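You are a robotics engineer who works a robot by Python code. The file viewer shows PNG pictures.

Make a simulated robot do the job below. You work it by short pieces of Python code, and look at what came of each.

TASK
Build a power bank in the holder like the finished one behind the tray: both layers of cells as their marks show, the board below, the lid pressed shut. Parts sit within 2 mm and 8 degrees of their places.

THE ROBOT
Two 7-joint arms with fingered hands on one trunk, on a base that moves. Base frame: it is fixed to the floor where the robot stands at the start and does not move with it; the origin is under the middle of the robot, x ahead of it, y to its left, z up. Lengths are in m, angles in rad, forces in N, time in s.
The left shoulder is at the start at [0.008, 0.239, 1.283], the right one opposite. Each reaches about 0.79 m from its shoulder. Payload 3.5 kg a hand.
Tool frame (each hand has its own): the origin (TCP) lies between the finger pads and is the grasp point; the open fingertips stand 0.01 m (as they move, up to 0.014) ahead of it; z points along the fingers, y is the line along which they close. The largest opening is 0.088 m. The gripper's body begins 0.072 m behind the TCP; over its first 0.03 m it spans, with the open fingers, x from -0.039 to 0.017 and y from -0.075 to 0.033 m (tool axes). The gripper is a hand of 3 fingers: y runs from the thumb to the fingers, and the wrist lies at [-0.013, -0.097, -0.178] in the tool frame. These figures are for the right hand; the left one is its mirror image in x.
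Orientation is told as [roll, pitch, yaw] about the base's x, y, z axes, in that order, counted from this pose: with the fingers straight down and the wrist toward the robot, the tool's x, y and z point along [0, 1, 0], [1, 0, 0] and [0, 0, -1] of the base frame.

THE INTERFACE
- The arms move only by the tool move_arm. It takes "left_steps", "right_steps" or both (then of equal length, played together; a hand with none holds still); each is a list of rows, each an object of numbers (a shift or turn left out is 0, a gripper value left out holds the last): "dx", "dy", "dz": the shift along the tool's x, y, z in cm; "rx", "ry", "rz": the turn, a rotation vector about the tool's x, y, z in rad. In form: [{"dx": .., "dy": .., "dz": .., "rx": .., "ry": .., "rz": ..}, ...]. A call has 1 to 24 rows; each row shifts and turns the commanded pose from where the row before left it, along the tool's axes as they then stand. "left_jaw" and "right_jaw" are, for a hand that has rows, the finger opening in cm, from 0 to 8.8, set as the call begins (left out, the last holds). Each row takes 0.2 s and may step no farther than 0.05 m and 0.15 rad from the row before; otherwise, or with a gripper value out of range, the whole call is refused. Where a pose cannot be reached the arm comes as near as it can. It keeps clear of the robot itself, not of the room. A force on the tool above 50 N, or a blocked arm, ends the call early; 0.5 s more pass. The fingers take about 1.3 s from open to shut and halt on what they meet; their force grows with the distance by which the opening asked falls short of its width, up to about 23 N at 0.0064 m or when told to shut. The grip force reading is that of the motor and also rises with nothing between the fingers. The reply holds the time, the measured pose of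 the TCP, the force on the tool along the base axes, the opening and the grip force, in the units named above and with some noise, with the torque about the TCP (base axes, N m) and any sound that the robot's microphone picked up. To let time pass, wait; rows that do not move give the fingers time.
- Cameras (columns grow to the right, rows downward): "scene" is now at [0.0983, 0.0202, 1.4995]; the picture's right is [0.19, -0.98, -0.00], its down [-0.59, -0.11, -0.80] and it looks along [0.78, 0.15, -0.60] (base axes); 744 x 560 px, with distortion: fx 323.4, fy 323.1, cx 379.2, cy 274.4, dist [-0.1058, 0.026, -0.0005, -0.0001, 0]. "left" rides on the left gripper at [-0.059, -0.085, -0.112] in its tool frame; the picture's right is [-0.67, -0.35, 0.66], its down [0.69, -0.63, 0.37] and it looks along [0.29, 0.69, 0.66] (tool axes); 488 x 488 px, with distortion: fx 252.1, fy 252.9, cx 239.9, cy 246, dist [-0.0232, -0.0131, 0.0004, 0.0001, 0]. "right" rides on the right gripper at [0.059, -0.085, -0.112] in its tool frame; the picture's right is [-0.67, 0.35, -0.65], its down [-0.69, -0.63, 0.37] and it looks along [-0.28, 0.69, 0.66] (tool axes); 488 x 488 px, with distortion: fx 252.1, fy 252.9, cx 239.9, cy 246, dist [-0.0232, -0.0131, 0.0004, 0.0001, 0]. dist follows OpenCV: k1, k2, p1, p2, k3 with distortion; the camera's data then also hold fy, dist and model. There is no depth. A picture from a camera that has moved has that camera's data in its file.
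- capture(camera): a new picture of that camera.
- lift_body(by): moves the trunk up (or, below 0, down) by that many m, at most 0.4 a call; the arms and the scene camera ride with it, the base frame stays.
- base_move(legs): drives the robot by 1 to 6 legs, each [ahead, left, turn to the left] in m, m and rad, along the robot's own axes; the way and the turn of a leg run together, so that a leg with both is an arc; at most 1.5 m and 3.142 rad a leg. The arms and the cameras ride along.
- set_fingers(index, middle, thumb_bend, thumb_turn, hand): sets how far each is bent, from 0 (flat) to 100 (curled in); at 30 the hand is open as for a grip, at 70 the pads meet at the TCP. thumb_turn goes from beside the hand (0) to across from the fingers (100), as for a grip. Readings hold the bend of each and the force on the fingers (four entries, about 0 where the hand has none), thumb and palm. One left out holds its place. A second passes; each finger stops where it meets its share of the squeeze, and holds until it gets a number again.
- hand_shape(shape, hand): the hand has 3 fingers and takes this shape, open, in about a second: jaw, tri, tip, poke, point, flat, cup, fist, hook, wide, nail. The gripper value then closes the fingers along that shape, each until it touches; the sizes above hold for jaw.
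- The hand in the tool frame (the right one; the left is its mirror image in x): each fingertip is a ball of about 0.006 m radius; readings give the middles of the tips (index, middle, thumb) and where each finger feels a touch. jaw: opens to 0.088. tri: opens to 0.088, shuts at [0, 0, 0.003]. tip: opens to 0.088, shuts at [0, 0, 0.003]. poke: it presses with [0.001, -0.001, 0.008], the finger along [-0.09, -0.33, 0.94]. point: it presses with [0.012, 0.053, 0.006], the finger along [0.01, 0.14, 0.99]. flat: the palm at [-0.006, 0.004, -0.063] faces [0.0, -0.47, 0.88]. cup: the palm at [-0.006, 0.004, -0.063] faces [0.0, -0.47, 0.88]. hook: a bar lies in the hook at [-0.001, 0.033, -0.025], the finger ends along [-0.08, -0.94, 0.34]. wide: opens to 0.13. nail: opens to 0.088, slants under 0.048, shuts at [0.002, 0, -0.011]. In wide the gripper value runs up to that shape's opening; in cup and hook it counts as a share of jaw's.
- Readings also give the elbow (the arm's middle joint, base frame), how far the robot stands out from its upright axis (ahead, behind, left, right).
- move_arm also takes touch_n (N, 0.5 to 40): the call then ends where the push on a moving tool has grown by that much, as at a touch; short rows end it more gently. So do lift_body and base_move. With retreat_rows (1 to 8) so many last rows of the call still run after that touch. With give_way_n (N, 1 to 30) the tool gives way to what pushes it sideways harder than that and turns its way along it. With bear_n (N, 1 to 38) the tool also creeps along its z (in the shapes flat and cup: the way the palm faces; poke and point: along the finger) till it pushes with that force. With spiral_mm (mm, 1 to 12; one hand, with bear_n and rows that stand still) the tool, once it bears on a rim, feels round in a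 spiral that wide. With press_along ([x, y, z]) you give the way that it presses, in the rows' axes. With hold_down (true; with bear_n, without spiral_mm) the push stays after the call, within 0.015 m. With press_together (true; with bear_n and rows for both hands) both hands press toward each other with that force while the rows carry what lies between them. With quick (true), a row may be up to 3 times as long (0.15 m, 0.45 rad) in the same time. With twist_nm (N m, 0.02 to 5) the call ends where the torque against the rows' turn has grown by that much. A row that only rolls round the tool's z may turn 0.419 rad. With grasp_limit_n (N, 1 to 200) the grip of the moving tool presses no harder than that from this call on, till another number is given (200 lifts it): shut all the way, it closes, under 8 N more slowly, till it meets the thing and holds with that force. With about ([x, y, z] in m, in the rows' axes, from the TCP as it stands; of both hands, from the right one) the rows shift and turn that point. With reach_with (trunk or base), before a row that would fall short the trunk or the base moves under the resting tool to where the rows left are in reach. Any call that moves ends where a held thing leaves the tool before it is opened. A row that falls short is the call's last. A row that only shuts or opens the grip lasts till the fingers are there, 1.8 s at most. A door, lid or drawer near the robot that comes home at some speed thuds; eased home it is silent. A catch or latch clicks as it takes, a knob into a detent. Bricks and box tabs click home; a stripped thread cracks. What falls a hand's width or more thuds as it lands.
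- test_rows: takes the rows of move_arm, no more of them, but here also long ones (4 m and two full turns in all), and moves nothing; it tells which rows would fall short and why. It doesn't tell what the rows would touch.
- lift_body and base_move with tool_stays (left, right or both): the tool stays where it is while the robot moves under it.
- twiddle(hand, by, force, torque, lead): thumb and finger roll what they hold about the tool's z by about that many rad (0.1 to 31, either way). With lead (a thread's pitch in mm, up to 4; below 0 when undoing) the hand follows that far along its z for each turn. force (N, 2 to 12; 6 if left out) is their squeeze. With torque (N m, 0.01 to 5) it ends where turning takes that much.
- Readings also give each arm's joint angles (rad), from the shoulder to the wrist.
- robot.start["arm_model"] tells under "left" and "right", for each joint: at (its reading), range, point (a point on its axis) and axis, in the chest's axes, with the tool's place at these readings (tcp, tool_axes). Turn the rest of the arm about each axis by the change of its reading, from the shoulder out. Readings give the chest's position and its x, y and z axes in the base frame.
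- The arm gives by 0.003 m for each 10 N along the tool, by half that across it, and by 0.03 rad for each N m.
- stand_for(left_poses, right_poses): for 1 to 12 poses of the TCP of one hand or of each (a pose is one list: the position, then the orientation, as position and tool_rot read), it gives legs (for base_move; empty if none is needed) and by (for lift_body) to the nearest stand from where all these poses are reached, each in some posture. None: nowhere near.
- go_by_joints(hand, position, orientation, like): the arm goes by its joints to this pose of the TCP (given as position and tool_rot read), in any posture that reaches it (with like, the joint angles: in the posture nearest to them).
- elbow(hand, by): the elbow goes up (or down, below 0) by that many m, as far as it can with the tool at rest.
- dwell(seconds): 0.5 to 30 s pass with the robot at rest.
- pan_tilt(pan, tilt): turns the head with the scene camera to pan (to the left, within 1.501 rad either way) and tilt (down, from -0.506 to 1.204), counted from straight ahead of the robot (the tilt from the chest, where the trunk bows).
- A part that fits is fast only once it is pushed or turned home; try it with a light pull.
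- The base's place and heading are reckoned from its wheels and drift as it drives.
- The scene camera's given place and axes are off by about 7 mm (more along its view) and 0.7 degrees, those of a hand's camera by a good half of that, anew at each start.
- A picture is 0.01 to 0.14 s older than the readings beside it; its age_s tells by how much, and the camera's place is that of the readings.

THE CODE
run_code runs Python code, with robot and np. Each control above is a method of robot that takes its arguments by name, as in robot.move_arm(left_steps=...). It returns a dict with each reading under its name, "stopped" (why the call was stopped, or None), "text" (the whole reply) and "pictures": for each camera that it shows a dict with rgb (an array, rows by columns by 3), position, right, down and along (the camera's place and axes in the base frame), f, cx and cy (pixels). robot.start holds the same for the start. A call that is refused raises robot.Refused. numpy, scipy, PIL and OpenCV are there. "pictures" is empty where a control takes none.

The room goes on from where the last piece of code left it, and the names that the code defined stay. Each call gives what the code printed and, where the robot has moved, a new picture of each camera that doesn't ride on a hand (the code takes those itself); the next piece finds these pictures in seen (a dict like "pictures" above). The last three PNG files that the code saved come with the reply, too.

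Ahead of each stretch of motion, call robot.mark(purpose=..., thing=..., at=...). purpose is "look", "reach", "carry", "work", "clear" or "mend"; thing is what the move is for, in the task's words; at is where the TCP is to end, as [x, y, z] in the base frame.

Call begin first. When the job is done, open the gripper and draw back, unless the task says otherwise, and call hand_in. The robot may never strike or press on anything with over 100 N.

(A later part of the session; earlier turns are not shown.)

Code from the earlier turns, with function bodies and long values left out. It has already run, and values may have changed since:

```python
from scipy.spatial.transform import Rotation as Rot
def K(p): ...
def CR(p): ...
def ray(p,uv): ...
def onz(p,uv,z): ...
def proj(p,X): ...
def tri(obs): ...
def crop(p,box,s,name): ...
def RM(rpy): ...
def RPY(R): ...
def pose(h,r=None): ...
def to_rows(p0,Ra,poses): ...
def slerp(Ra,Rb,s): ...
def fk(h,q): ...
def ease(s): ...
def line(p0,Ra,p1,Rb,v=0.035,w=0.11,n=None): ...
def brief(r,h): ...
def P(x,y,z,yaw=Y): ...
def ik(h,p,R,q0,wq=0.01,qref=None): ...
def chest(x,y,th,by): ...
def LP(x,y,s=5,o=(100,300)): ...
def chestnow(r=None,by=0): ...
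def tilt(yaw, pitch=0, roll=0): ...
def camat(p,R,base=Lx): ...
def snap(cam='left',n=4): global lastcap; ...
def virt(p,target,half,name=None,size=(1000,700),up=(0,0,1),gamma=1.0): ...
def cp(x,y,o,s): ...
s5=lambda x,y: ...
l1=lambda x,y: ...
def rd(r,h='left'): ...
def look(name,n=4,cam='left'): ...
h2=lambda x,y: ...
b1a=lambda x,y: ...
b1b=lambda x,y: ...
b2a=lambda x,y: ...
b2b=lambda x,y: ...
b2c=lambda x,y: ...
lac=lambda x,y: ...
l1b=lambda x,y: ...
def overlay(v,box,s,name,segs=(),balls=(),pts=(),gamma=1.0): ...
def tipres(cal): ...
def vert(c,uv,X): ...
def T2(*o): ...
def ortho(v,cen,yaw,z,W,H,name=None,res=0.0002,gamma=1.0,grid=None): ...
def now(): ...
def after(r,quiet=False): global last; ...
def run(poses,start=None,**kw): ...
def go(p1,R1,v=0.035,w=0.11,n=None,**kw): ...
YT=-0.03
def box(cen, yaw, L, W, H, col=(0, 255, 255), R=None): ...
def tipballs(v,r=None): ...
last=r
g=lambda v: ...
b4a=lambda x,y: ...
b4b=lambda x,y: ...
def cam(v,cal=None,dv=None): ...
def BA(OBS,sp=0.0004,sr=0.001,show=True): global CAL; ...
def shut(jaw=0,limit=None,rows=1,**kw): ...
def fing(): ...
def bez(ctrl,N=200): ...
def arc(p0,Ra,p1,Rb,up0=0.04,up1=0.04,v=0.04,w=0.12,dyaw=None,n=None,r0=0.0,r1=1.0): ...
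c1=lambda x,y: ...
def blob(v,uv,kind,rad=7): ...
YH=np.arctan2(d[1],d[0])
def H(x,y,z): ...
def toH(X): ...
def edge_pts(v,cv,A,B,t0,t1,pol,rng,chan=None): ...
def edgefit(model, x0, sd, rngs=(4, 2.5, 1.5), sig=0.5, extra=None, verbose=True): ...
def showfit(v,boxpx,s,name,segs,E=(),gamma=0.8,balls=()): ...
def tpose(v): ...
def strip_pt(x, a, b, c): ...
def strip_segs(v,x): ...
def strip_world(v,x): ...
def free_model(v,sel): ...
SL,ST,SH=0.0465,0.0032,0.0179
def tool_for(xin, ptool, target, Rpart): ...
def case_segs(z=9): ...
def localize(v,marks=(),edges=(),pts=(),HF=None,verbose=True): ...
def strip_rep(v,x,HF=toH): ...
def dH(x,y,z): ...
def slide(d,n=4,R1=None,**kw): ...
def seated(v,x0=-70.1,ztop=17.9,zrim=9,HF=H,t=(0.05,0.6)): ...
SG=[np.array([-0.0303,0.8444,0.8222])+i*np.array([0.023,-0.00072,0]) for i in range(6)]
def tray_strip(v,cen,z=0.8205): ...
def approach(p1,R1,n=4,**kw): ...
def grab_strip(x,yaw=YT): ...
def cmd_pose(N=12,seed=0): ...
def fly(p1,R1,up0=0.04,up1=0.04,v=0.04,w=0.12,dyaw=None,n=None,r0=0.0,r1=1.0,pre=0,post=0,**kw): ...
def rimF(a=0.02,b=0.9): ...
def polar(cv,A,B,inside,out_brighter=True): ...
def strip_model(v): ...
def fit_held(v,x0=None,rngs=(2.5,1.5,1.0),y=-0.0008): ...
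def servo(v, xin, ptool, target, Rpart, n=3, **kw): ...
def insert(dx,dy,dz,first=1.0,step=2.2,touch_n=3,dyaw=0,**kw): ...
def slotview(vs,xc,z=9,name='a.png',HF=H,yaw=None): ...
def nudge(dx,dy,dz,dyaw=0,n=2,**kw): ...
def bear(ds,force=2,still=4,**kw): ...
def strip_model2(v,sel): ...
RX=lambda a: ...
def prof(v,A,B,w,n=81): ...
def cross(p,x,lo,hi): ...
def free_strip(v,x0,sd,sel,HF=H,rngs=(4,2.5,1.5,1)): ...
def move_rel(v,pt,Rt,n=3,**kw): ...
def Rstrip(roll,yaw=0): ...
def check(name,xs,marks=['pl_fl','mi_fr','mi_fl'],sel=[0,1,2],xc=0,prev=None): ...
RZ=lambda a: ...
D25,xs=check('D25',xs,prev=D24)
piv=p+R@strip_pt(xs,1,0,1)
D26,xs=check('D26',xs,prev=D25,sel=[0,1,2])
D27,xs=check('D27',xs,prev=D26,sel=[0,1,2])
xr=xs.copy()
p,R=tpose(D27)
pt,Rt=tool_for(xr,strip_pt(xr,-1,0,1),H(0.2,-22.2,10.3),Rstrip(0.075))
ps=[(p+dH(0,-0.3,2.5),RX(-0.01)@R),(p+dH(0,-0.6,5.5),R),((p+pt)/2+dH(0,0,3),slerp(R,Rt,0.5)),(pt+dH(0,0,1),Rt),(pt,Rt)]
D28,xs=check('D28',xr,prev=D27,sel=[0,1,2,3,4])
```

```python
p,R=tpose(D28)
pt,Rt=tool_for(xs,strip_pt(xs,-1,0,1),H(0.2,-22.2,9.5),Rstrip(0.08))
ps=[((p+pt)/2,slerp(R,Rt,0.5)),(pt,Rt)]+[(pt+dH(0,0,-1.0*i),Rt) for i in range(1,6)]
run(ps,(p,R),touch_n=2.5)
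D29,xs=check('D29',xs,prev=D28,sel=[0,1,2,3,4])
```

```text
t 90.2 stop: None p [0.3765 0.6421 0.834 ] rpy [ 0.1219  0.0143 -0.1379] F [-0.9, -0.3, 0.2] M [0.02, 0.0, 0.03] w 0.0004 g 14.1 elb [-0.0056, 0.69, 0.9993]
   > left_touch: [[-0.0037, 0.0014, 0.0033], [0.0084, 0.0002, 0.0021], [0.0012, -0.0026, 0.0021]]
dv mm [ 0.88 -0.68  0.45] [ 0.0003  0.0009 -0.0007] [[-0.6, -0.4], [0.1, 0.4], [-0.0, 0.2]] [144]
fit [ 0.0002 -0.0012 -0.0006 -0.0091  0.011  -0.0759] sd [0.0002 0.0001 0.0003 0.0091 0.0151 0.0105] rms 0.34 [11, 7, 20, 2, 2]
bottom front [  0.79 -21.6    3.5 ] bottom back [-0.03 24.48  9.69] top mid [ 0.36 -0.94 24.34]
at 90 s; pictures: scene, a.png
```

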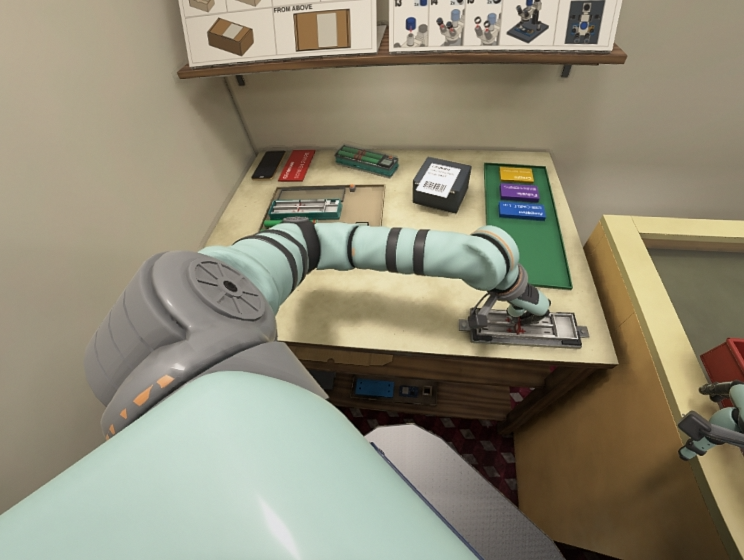

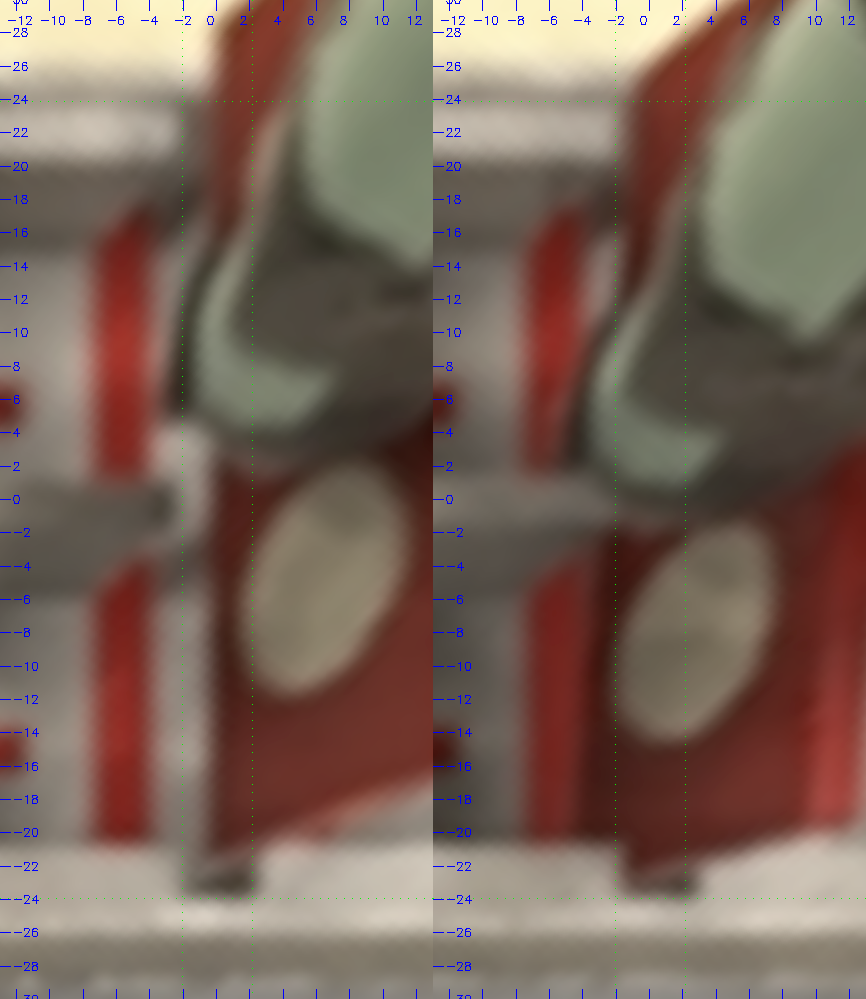

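```python
p,R=tpose(D29)
pt,Rt=tool_for(xs,strip_pt(xs,1,0,1),H(0.3,22.3,10.2),Rstrip(0.075))
ps=[(p+(pt-p)*s,slerp(R,Rt,s)) for s in (0.25,0.5,0.75,1)]
run(ps,(p,R))
D30,xs=check('D30',xs,prev=D29,sel=[0,1,2,3,4])
```

```text
t 91.5 stop: None p [0.3773 0.6407 0.8368] rpy [ 0.067   0.0084 -0.1526] F [0.1, -0.1, -0.5] M [0.02, 0.0, 0.0] w 0.0008 g 14.3 elb [-0.0036, 0.6906, 1.0063]
   > left_touch: [[-0.0045, 0.0019, 0.0024], [0.0081, 0.0013, 0.0027], [0.0009, -0.0014, 0.0018]]
dv mm [-0.05  0.52 -1.37] [0.0004 0.0006 0.0007] [[-0.2, -0.1], [0.1, 0.5], [-0.1, 0.1]] [143]
fit [ 0.0001 -0.0012 -0.001  -0.0097 -0.002  -0.0941] sd [0.0002 0.0001 0.0002 0.0087 0.0148 0.0113] rms 0.26 [11, 9, 21, 3, 2]
bottom front [  0.99 -23.3    6.22] bottom back [-0.12 23.09  9.26] top mid [ 0.34 -1.28 25.6 ]
at 92 s; pictures: scene, a.png
```

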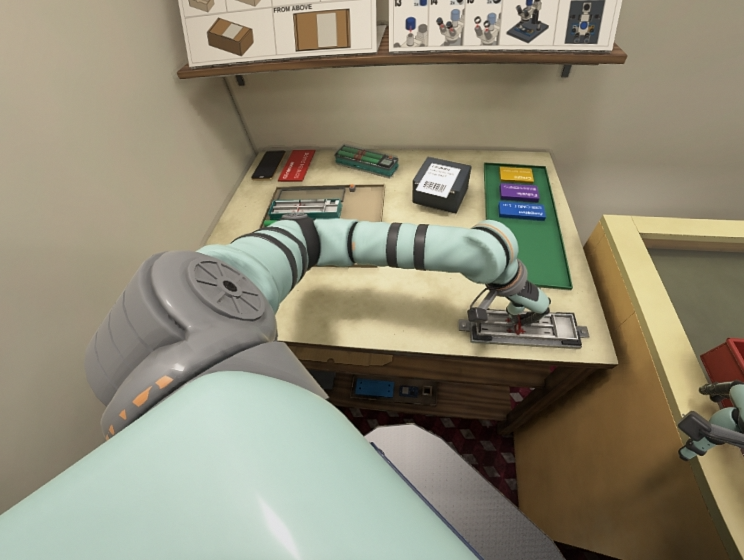

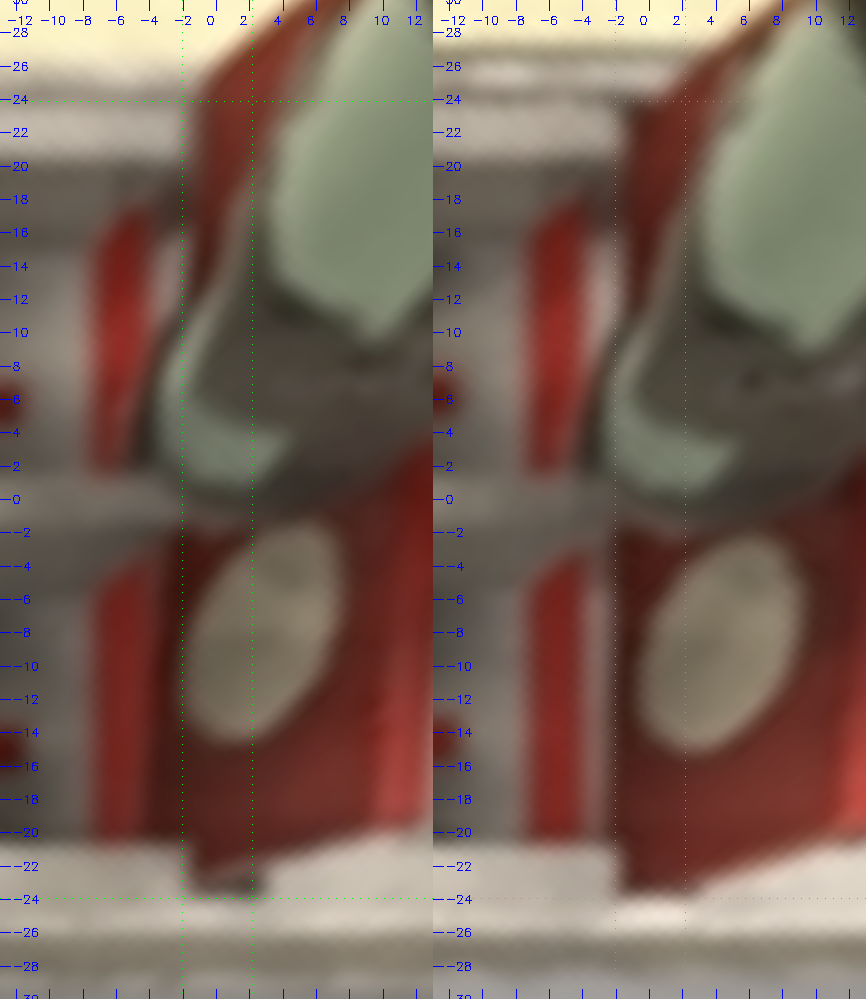

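```python
p,R=tpose(D30); piv=p+R@strip_pt(xs,-1,0,1)
ps=[(p+dH(0.4,-0.2,0),RZ(-0.028)@R)]
for a,dz in [(-0.02,0),(-0.04,0),(-0.06,-0.3),(-0.065,-1.5),(-0.065,-3),(-0.065,-4.5),(-0.065,-6),(-0.065,-7.5)]:
    ps.append((piv+RX(a)@(p-piv)+dH(0.4,-0.2 if dz>-1 else 0.1,dz),RZ(-0.028)@RX(a)@R))
run(ps,(p,R),touch_n=3.5)
D31,xs=check('D31',xs,prev=D30,sel=[0,1])
```

```text
t 93.3 stop: stopped in row 6 (left hand): the force on the tool changed by as much as was asked; the commanded pose now lies on the row's line, as far along as the tool got p [0.378  0.6402 0.8346] rpy [ 0.0032  0.002  -0.1827] F [-0.8, -1.0, 2.8] M [0.02, 0.03, -0.01] w 0.0008 g 14.0 elb [-0.002, 0.6967, 1.0098]
   > left_touch: [[-0.0042, 0.002, 0.003], [0.0082, 0.0011, 0.0028], [0.0002, -0.0017, 0.0016]]
   > stopped in row 6 (left hand): the force on the tool changed by as much as was asked; the commanded pose now lies on the row's line, as far along as the tool got
dv mm [ 0.47  1.04 -0.13] [0.0005 0.0003 0.0004] [[-0.7, 0.3], [0.0, 0.2], [-0.2, 0.0]] [143]
fit [-0.     -0.0012 -0.001  -0.0035  0.0517 -0.0652] sd [0.0003 0.0001 0.0006 0.0403 0.0298 0.031 ] rms 0.3 [11, 9]
bottom front [  0.81 -23.35   5.47] bottom back [ 2.44 23.05  8.04] top mid [ 1.53 -1.14 24.63]
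at 93 s; pictures: scene, a.png
```

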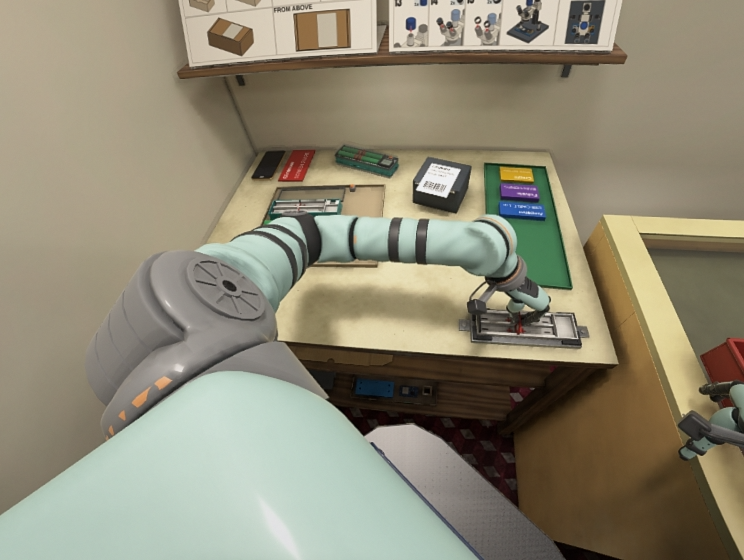

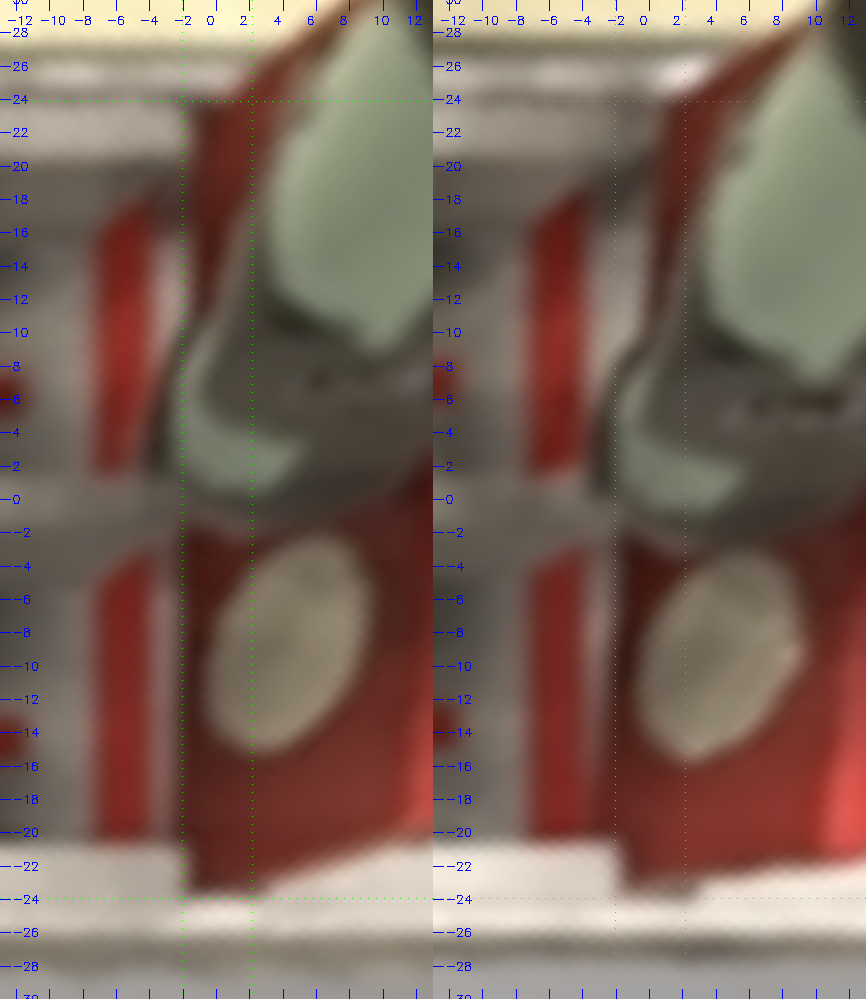

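```python
p,R=now()
ps=[(p+dH(-0.14*i,0,0),RZ(0.009*i)@R) for i in range(1,7)]
run(ps,(p,R))
D32,xs=check('D32',xs,prev=D31,sel=[0,1,2])
```

```text
t 94.8 stop: None p [0.3768 0.6419 0.8347] rpy [ 0.0023  0.0016 -0.1301] F [1.4, -2.7, 1.6] M [0.02, -0.04, -0.02] w 0.0002 g 14.2 elb [-0.0037, 0.692, 1.0071]
   > left_touch: [[-0.0013, 0.002, 0.0029], [0.0082, 0.0022, 0.0024], [0.0013, -0.0024, 0.0022]]
dv mm [ 0.71 -0.62  0.29] [ 0.0005  0.0006 -0.0014] [[-0.4, 0.1], [-0.0, 0.2], [-0.3, 0.1]] [143]
fit [ 0.0006 -0.0012 -0.0002 -0.0547  0.0611 -0.0527] sd [0.0002 0.0001 0.0004 0.0092 0.0222 0.0187] rms 0.32 [11, 8, 19]
bottom front [  1.55 -22.69   5.17] bottom back [ 1.33 23.72  8.07] top mid [ 0.48 -0.6  24.46]
at 95 s; pictures: scene, a.png
```

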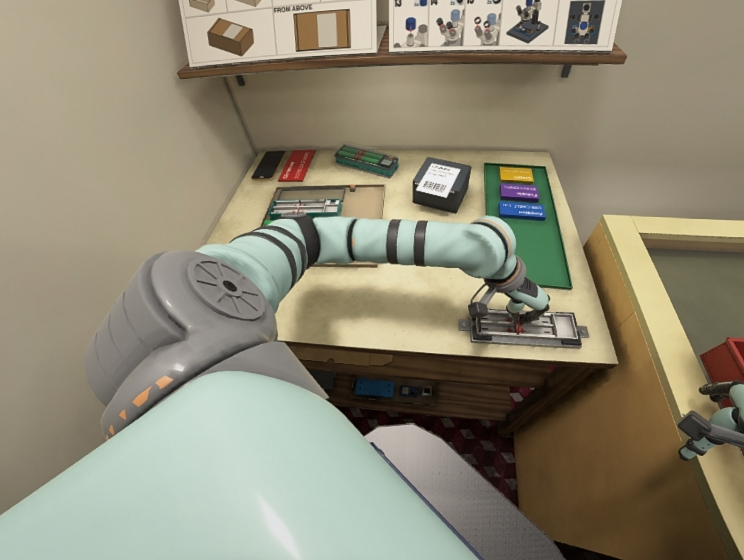

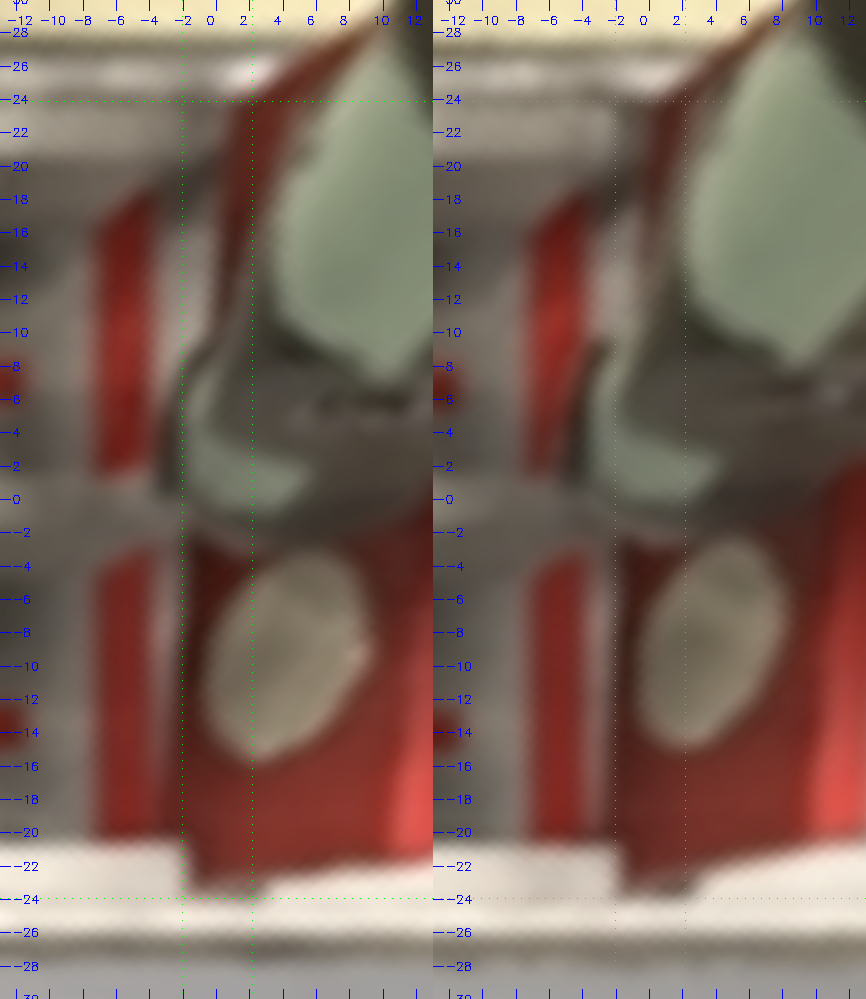

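```python
p,R=now()
ps=[(p+dH(0.1*i,-0.28*min(i,5),0),RZ(0.008*i)@R) for i in range(1,7)]
run(ps,(p,R))
D33,xs=check('D33',xs,prev=D32,sel=[0,1,2])
```

```text
t 96.4 stop: None p [0.3763 0.641  0.8351] rpy [ 0.0006  0.002  -0.082 ] F [0.6, 2.1, 0.6] M [0.04, 0.04, -0.03] w 0.0 g 13.7 elb [-0.0073, 0.6904, 1.0036]
   > left_touch: [[-0.0045, 0.003, 0.0025], [0.0098, 0.0016, 0.003], [0.0008, -0.0018, 0.0016]]
dv mm [ 1.13 -0.39 -0.44] [ 0.0003  0.0012 -0.001 ] [[-0.1, -0.4], [0.1, 0.4], [-0.2, 0.1]] [146]
fit [ 0.0007 -0.0012 -0.001  -0.0026  0.069  -0.0169] sd [0.0002 0.0001 0.0004 0.0103 0.0193 0.0213] rms 0.16 [10, 9, 16]
bottom front [  0.8  -23.25   5.37] bottom back [ 0.07 23.13  8.61] top mid [ 0.45 -1.3  24.85]
at 96 s; pictures: scene, a.png
```

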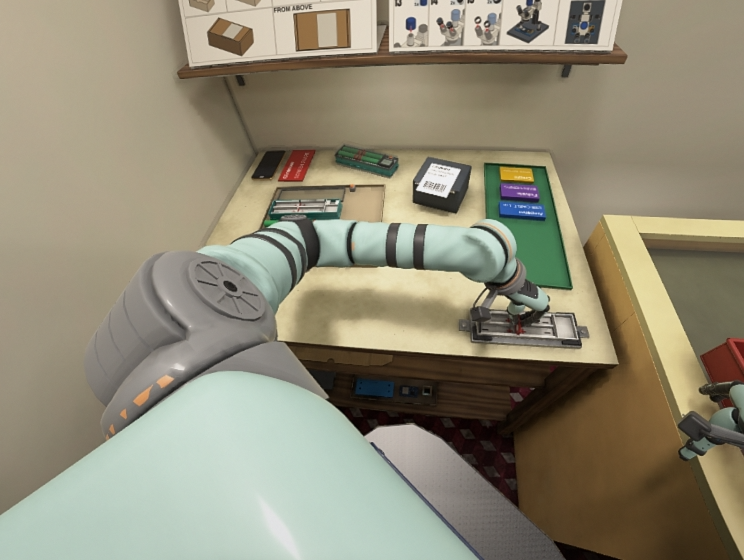

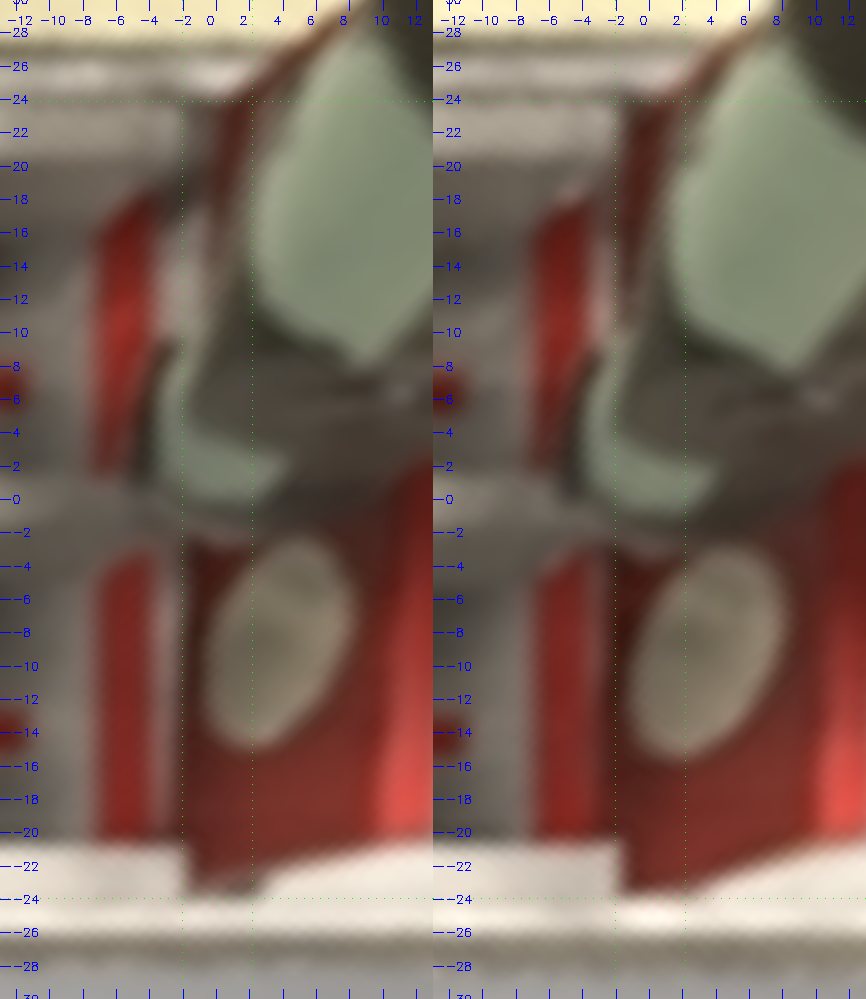

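```python
p,R=now()
ps=[(p+dH(0.3,dy,dz),RX(a)@R) for dy,dz,a in [(0.4,-0.3,-0.015),(0.9,-0.8,-0.035),(1.3,-1.4,-0.055),(1.6,-2.4,-0.065),(1.6,-3.8,-0.065),(1.6,-5.2,-0.065),(1.6,-6.6,-0.065),(1.6,-8,-0.065)]]
run(ps,(p,R),touch_n=4)
D34,xs=check('D34',xs,prev=D33,sel=[0,1])
```

```text
t 98.7 stop: stopped in row 8 (left hand): the force on the tool changed by as much as was asked; the commanded pose now lies on the row's line, as far along as the tool got p [0.378  0.6432 0.8293] rpy [-0.0624  0.0066 -0.0799] F [-0.1, 0.3, 1.4] M [-0.03, 0.02, -0.02] w 0.0 g 13.6 elb [-0.0042, 0.6872, 1.006]
   > left_touch: [[-0.0056, 0.0014, 0.0036], [0.0093, 0.0017, 0.0032], [0.0003, -0.0029, 0.004]]
   > stopped in row 8 (left hand): the force on the tool changed by as much as was asked; the commanded pose now lies on the row's line, as far along as the tool got
dv mm [ 0.08 -0.11  0.04] [0.0003 0.0005 0.001 ] [[-1.5, -0.1], [0.1, 0.4], [-0.1, 0.1]] [148]
fit [-0.0002 -0.0012 -0.0011 -0.0154  0.0493 -0.0119] sd [0.0002 0.0001 0.0006 0.0414 0.0222 0.0243] rms 0.35 [8, 9]
bottom front [  1.41 -23.06   2.01] bottom back [ 0.69 23.43  1.41] top mid [ 0.91  0.41 19.61]
at 99 s; pictures: scene, a.png
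```

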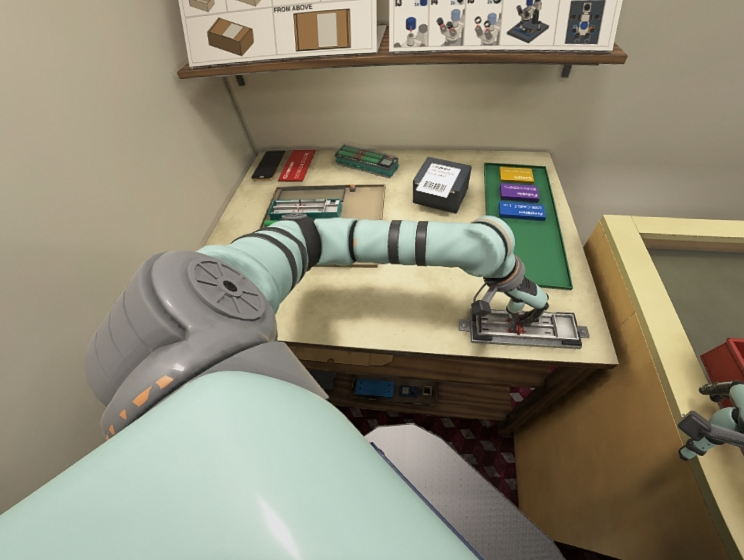

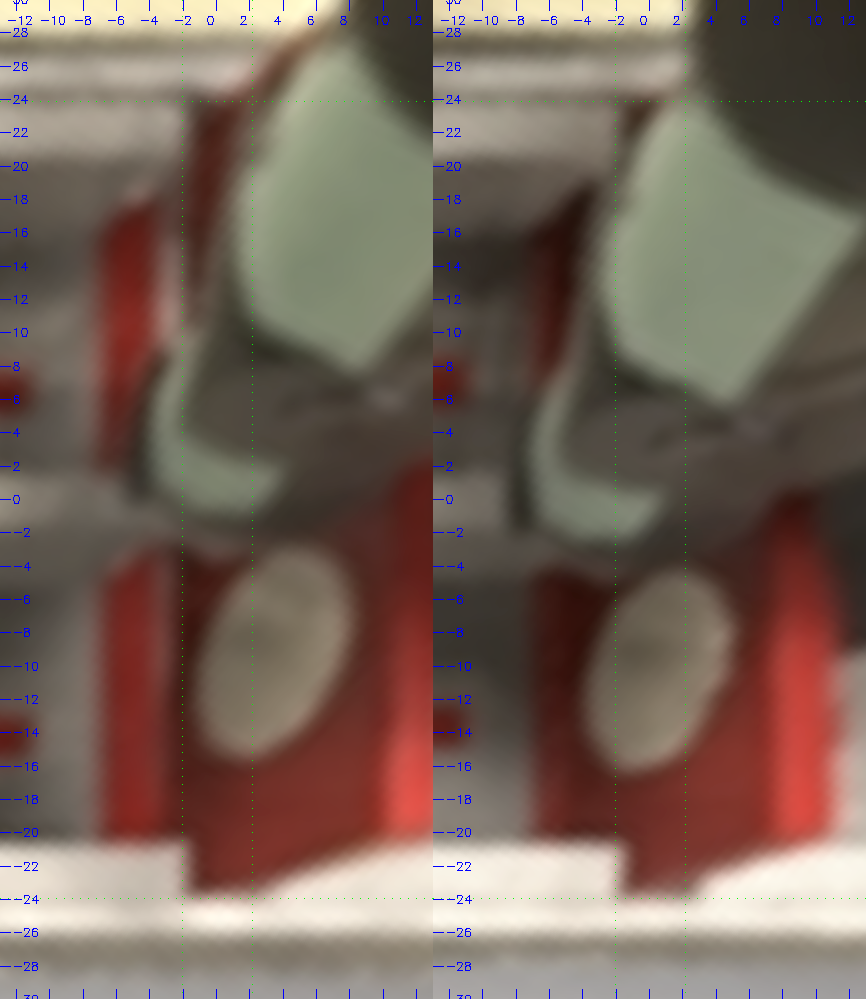

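```python
robot.mark(purpose="clear", thing="red contact strip", at=H(0,0,50).tolist())
shut(0.8)
p,R=now(); run(line(p,R,p+[0,0,0.033],RM([0,0,YH]),n=4),(p,R))
D35=look('D35',8); E0=localize(D35,['pl_fl','pl_bl','mi_fr','mi_fl'],[rimF(0.05,0.95)])
x,E=seated(D35,x0=0.5,t=(0.05,0.45))
showfit(D35,(215,215,335,355),7,'a.png',case_segs()+box(H(x[0],x[1],x[2]),YH,0.0032,0.0465,0.0179,(255,0,255)),E,gamma=0.7);
```

```text
t 99.9 stop: None p [0.3777 0.6429 0.8292] rpy [-0.0627  0.0066 -0.08  ] F [0.1, -0.2, 2.0] M [0.04, 0.0, -0.04] w 0.0084 g 0.1 elb [-0.002, 0.6886, 1.0044]
   > left_mean force: [0.62, 0.17, 1.64]
   > left_touch: [-, -, [-0.0005, -0.0122, 0.0101]]
t 101.1 stop: None p [0.378  0.6424 0.8621] rpy [-0.0006 -0.0028 -0.081 ] F [0.3, -1.0, 0.3] M [0.0, 0.01, 0.0] w 0.0094 g 0.0 elb [-0.0066, 0.6991, 1.0196]
dv mm [-0.16 -0.09  0.29] [-0.0001 -0.      0.0031] [[-0.7, -0.4], [0.1, -1.0], [-0.0, 0.3], [0.1, 0.6]] [138]
fit [ 0.4172  0.3014 17.6294 -1.4996] sd [0.3855 0.2972 0.715  0.4397] rms 0.41 [17, 3]
at 101 s; pictures: scene, a.png
```

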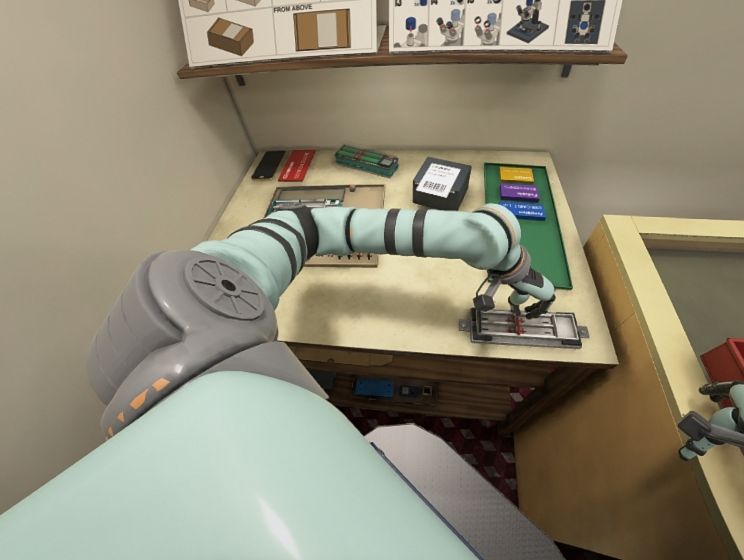

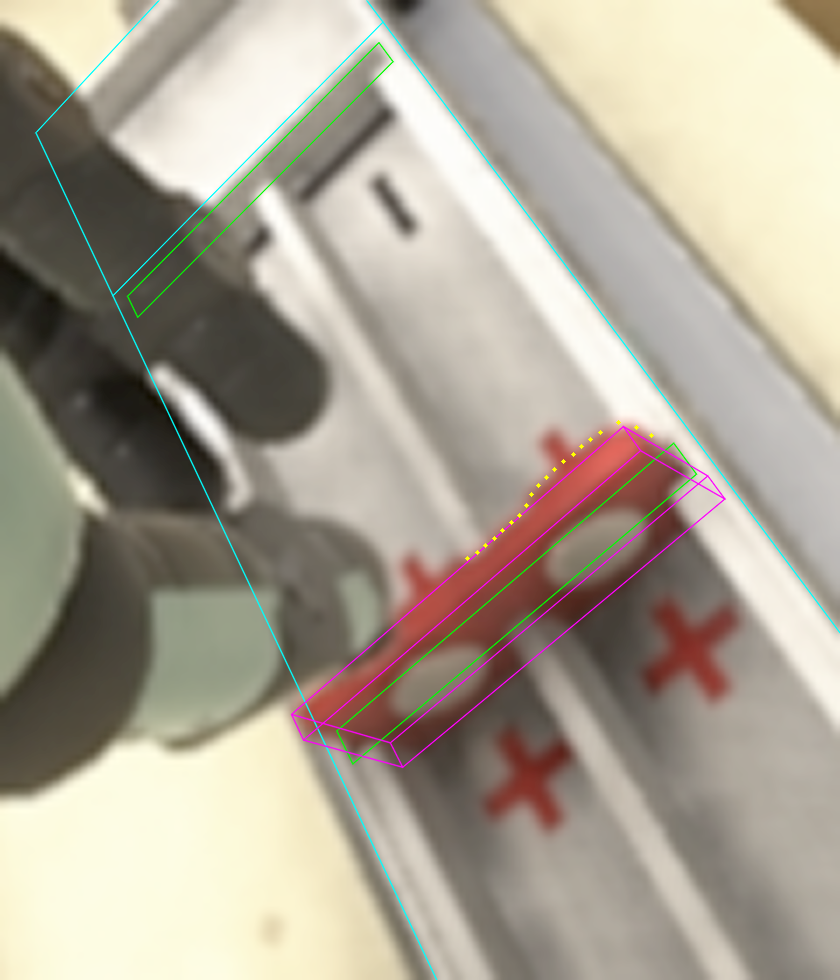

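```python
def test(poses,start=None):
    p,R=start or now(); rows=to_rows(p,R,poses)
    t=robot.test_rows(left_steps=rows)['text']; print(t.split('left fingertips')[0][:700])
p,R=now()
for dy in (np.pi+YT-YH,-np.pi+YT-YH):
    print('dyaw',dy); test(arc(p,R,SG[2]+[0,0,0.012],tilt(np.pi+YT),0.04,0.06,dyaw=dy,n=20))
qL=np.array(last['left_joint angles']);c,C=chestnow()
def trace(poses,q0,every=3):
    q=q0
    for i,(pp,RR) in enumerate(poses):
        q,e,ea,pts=ik('left',C.T@(pp-c),C.T@RR,q,wq=0.03)
        if i%every==0 or i==len(poses)-1: print(i,q.round(2),round(e,3),round(ea,2),'elb',(c+C@pts[3]).round(2),'wr',(c+C@pts[5]).round(2))
    return q
for dy in (np.pi+YT-YH,-np.pi+YT-YH):
    trace(arc(p,R,SG[2]+[0,0,0.012],tilt(np.pi+YT),0.04,0.06,dyaw=dy,n=20),qL); print()
```

```text
dyaw 3.1935177010670275
every row is in reach

dyaw -3.0896676061125588
every row is in reach

0 [ 0.7   0.86 -0.77  2.02  1.23 -1.29  0.63] 0.0 0.0 elb [-0.01  0.7   1.02] wr [0.27 0.66 1.05]
3 [ 0.58  0.94 -0.67  2.19  1.07 -1.48  1.12] 0.0 0.0 elb [-0.05  0.69  1.02] wr [0.23 0.65 1.06]
6 [ 0.44  0.99 -0.57  2.31  1.02 -1.83  1.7 ] 0.0 0.0 elb [-0.09  0.68  1.02] wr [0.19 0.64 1.06]
9 [ 0.34  1.   -0.46  2.31  1.19 -2.28  2.33] 0.0 0.0 elb [-0.11  0.67  1.01] wr [0.18 0.65 1.06]
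12 [ 0.22  0.88 -0.22  2.19  1.52 -2.81  2.95] 0.003 0.02 elb [-0.11  0.64  0.98] wr [0.16 0.69 1.06]
15 [ 0.11  0.65  0.09  2.02  1.27 -2.81  2.95] 0.02 0.13 elb [-0.1   0.59  0.94] wr [0.11 0.75 1.03]
18 [ 0.44  0.15  0.62  1.76  0.44 -2.8   2.54] 0.0 0.0 elb [0.06 0.56 0.9 ] wr [0.11 0.82 1.02]
19 [ 0.46  0.14  0.65  1.7   0.41 -2.78  2.6 ] 0.0 0.0 elb [0.06 0.57 0.91] wr [0.11 0.83 1.01]

0 [ 0.73  0.88 -0.77  1.97  1.38 -1.23  0.37] 0.0 0.0 elb [-0.01  0.71  1.03] wr [0.28 0.68 1.05]
3 [ 0.7   0.99 -0.68  1.89  1.85 -1.3  -0.24] 0.0 0.0 elb [-0.04  0.71  1.05] wr [0.25 0.73 1.06]
6 [ 0.71  1.06 -0.64  1.72  2.32 -1.68 -0.78] 0.0 0.0 elb [-0.05  0.72  1.07] wr [0.23 0.8  1.06]
9 [ 0.78  1.13 -0.74  1.57  2.63 -2.16 -1.16] 0.0 0.0 elb [-0.05  0.73  1.09] wr [0.21 0.84 1.06]
12 [ 0.81  1.2  -0.83  1.54  2.74 -2.55 -1.49] 0.0 0.0 elb [-0.06  0.73  1.11] wr [0.19 0.85 1.06]
15 [ 0.65  1.25 -0.71  1.61  2.6  -2.81 -1.83] 0.0 0.0 elb [-0.09  0.71  1.1 ] wr [0.16 0.85 1.04]
18 [ 0.39  1.19 -0.45  1.68  2.19 -2.81 -2.33] 0.0 0.0 elb [-0.13  0.69  1.07] wr [0.12 0.83 1.02]
19 [ 0.32  1.13 -0.36  1.69  2.06 -2.81 -2.45] 0.0 0.0 elb [-0.13  0.68  1.05] wr [0.11 0.83 1.01]
at 101 s; pictures: scene
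```

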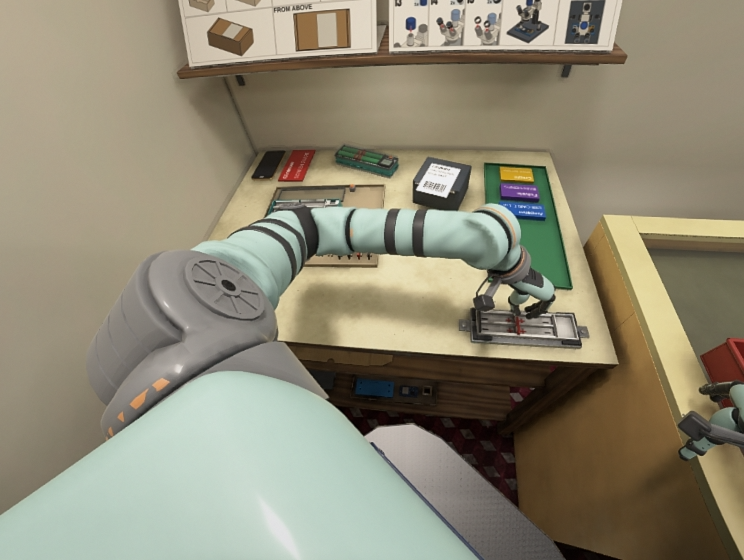

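```python
def trap(n,k=3):
    w=np.ones(n)
    for i in range(min(k,n//2)): w[i]=w[-1-i]=(i+1)/(k+1)
    return np.cumsum(w)/w.sum()
def arc(p0,Ra,p1,Rb,up0=0.04,up1=0.04,v=0.04,w=0.12,dyaw=None,n=None,r0=0.0,r1=1.0,k=3):
    c=bez([p0,p0+[0,0,up0],p1+np.array([0,0,up1]),p1]); s=np.r_[0,np.cumsum(np.linalg.norm(np.diff(c,axis=0),axis=1))]
    if dyaw is None: rot=lambda u:slerp(Ra,Rb,u); ang=np.linalg.norm(Rot.from_matrix(Ra.T@Rb).as_rotvec())
    else:
        Rc=RZ(-dyaw)@Rb; rot=lambda u:RZ(dyaw*u)@slerp(Ra,Rc,u); ang=abs(dyaw)
    n=n or int(np.ceil(k+max(s[-1]/v,ang/w/(r1-r0))))
    return [(np.array([np.interp(u*s[-1],s,c[:,j]) for j in range(3)]),rot(np.clip((u-r0)/(r1-r0),0,1))) for u in trap(n,k)]
robot.mark(purpose="reach", thing="second black contact strip", at=SG[2].tolist())
fly(SG[2]+[0,0,0.014],tilt(np.pi+YT),up0=0.03,up1=0.07,dyaw=-np.pi+YT-YH,n=24); fing()
F1=look('F1')
showfit(F1,(170,170,380,380),5,'a.png',sum([box([*SG[i][:2],0.8205],YT,ST,SL,SH) for i in (2,3,4)],[]),gamma=0.7,balls=tipballs(F1));
```

```text
t 106.3 stop: None p [0.0134 0.8427 0.834 ] rpy [ 0.0056 -0.0015  3.1114] F [-0.2, 0.0, -0.1] M [0.03, -0.01, 0.0] w 0.0094 g 0.1 elb [-0.128, 0.7077, 1.1171]
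tips [[-0.0053, 0.0101, 0.0034], [0.0098, 0.0096, 0.0037], [0.0002, -0.0108, 0.0019]] ff [0.0, 0.0, 0.1, 0.1, 0.1, 0.0] q [0.559, 1.363, -0.812, 1.709, 1.953, -2.311, -2.677]
at 106 s; pictures: scene, a.png
```

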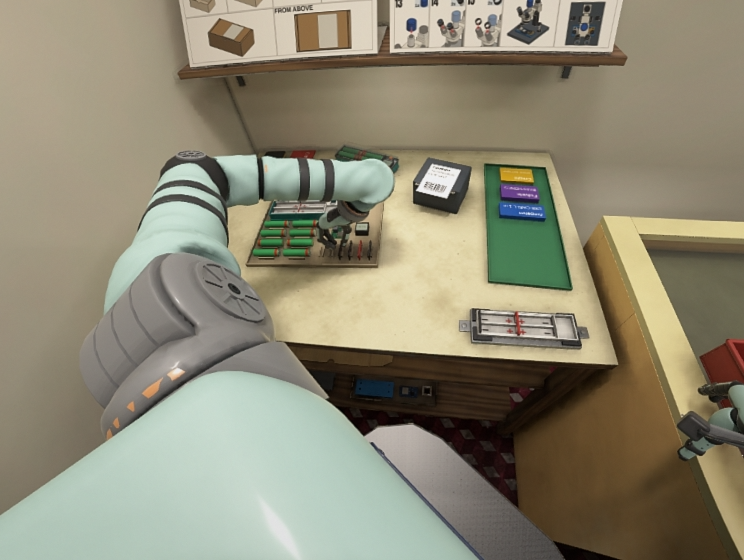

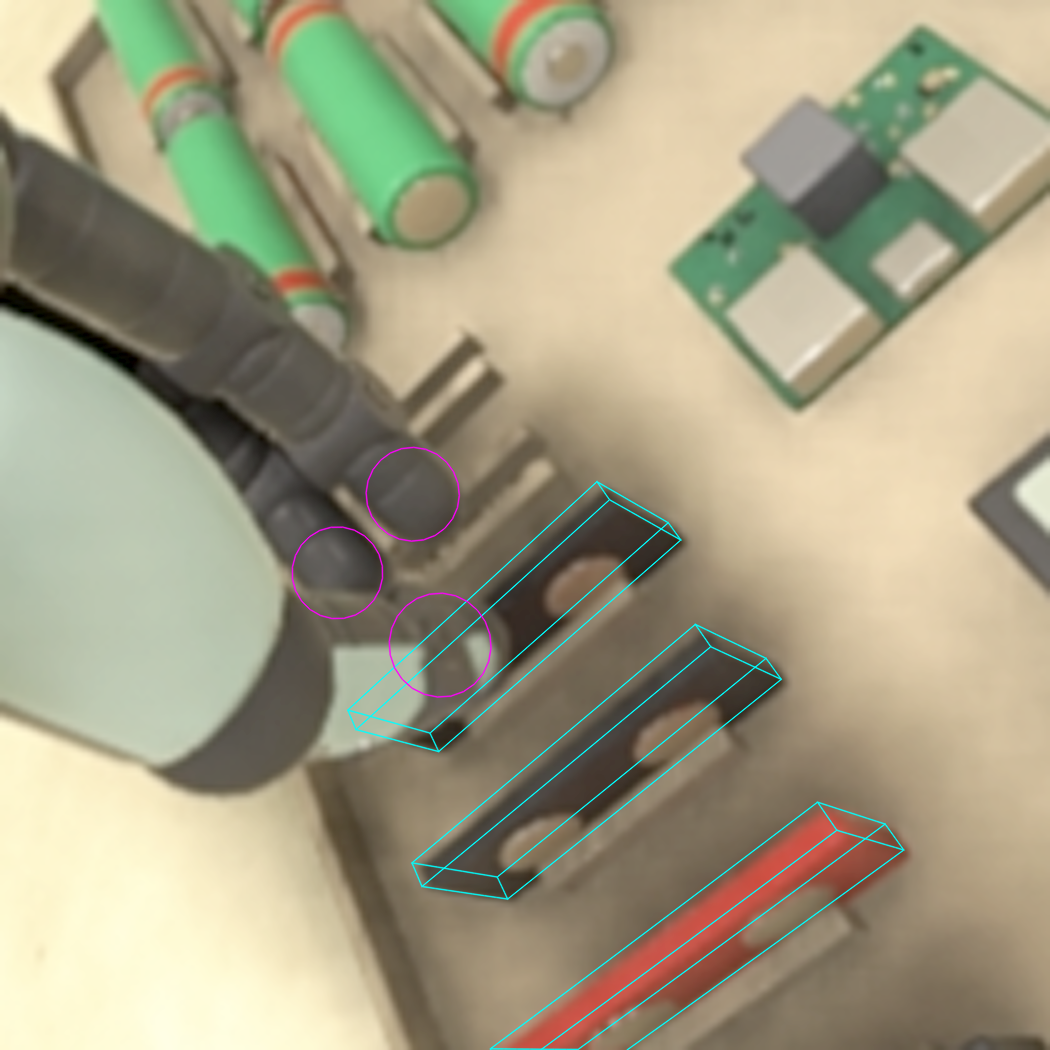

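```python
approach(SG[2]+[-0.0003,0.0,-0.0012],tilt(np.pi+YT),n=5,touch_n=3)
shut(0,limit=14); fing()
F2=look('F2')
showfit(F2,(200,200,330,335),7,'a.png',box([*SG[2][:2],0.8205],YT,ST,SL,SH),gamma=0.7);
```

```text
t 108.2 stop: None p [0.0159 0.8435 0.8226] rpy [-0.0018 -0.0009  3.1124] F [0.5, 0.7, -0.4] M [0.04, 0.02, -0.01] w 0.0094 g 0.0 elb [-0.1245, 0.7054, 1.1101]
t 109.1 stop: None p [0.0159 0.8436 0.8227] rpy [-0.0019 -0.0007  3.1127] F [0.5, -0.8, -0.2] M [-0.02, 0.0, 0.02] w 0.0014 g 14.2 elb [-0.1245, 0.7054, 1.1101]
   > left_mean force: [-0.18, 0.05, 0.32]
   > left_touch: [[-0.0059, 0.0008, 0.002], [0.0089, 0.0005, 0.0023], [-0.0002, -0.0027, 0.0025]]
tips [[-0.005, 0.004, 0.0031], [0.0092, 0.006, 0.0028], [-0.0002, -0.0068, 0.0017]] ff [6.2, 2.5, 0.0, 0.0, 8.7, 0.0] q [0.546, 1.333, -0.813, 1.688, 1.909, -2.292, -2.684]
at 109 s; pictures: scene, a.png
```

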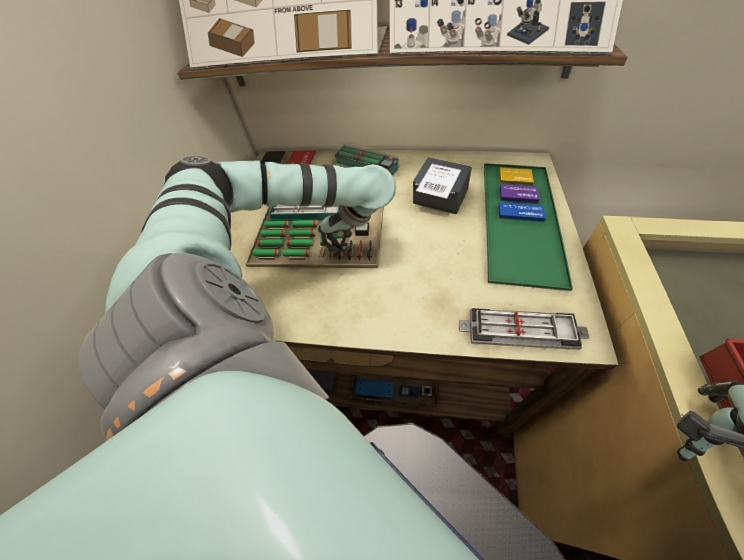

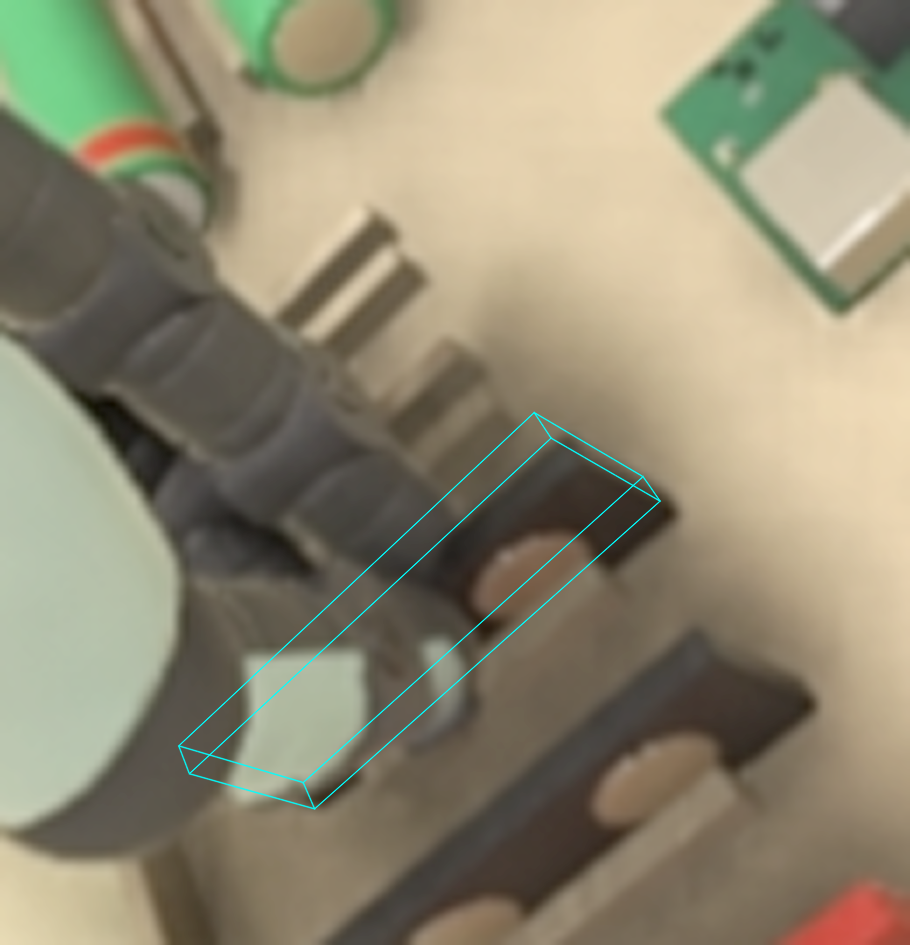

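```python
def tray_strip_rev(v,cen,z=0.8205,sdz=0.0001):
    cv=cam(v)
    def m(x):
        Rz=RZ(x[3]+np.pi); W=lambda a,b,c:x[:3]+Rz@np.array([b*ST/2,a*SL/2,-c*SH])
        return [(v,cv,W(-1,1,0),W(1,1,0),0.05,0.9,0),(v,cv,W(-1,1,0),W(-1,1,1),0.1,0.9,0),(v,cv,W(-1,-1,1),W(1,-1,1),0.03,0.15,0),(v,cv,W(1,-1,0),W(1,-1,1),0.1,0.8,0)]
    return edgefit(m,[cen[0],cen[1],z,YT],[0.002,0.002,sdz,0.005],rngs=(4,2.5,1.5))
for v in (F1,F2): tray_strip_rev(v,SG[3]); tray_strip_rev(v,SG[3],sdz=0.002)
x,E=edgefit(strip_model2(F2,[0,1]),[0.0,-0.0015,0.003,0.0,0.0,0.0],[0.0015,0.0002,0.0025,0.06,0.02,0.03],rngs=(4,2,1.0))
showfit(F2,(200,200,360,380),6,'a.png',strip_segs(F2,x)+box([*SG[3][:2],0.8205],YT,ST,SL,SH),E,gamma=0.7,balls=tipballs(F2));
```

```text
fit [ 0.0398  0.8428  0.8205 -0.0331] sd [0.0001 0.0001 0.0001 0.0029] rms 0.18 [42, 8, 6, 8]
fit [ 0.0391  0.8423  0.8192 -0.0307] sd [0.0003 0.0002 0.0006 0.0028] rms 0.1 [42, 8, 6, 8]
fit [ 0.0408  0.8435  0.8204 -0.0321] sd [0.0001 0.0001 0.0001 0.0028] rms 0.22 [44, 8, 6, 8]
fit [ 0.0399  0.8429  0.8189 -0.0291] sd [0.0003 0.0002 0.0005 0.0028] rms 0.23 [43, 9, 6, 8]
fit [ 0.0001 -0.0015  0.0042 -0.0103  0.002   0.0186] sd [0.0003 0.0002 0.0007 0.0484 0.0169 0.0269] rms 0.12 [10, 9]
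at 109 s; pictures: a.png
```

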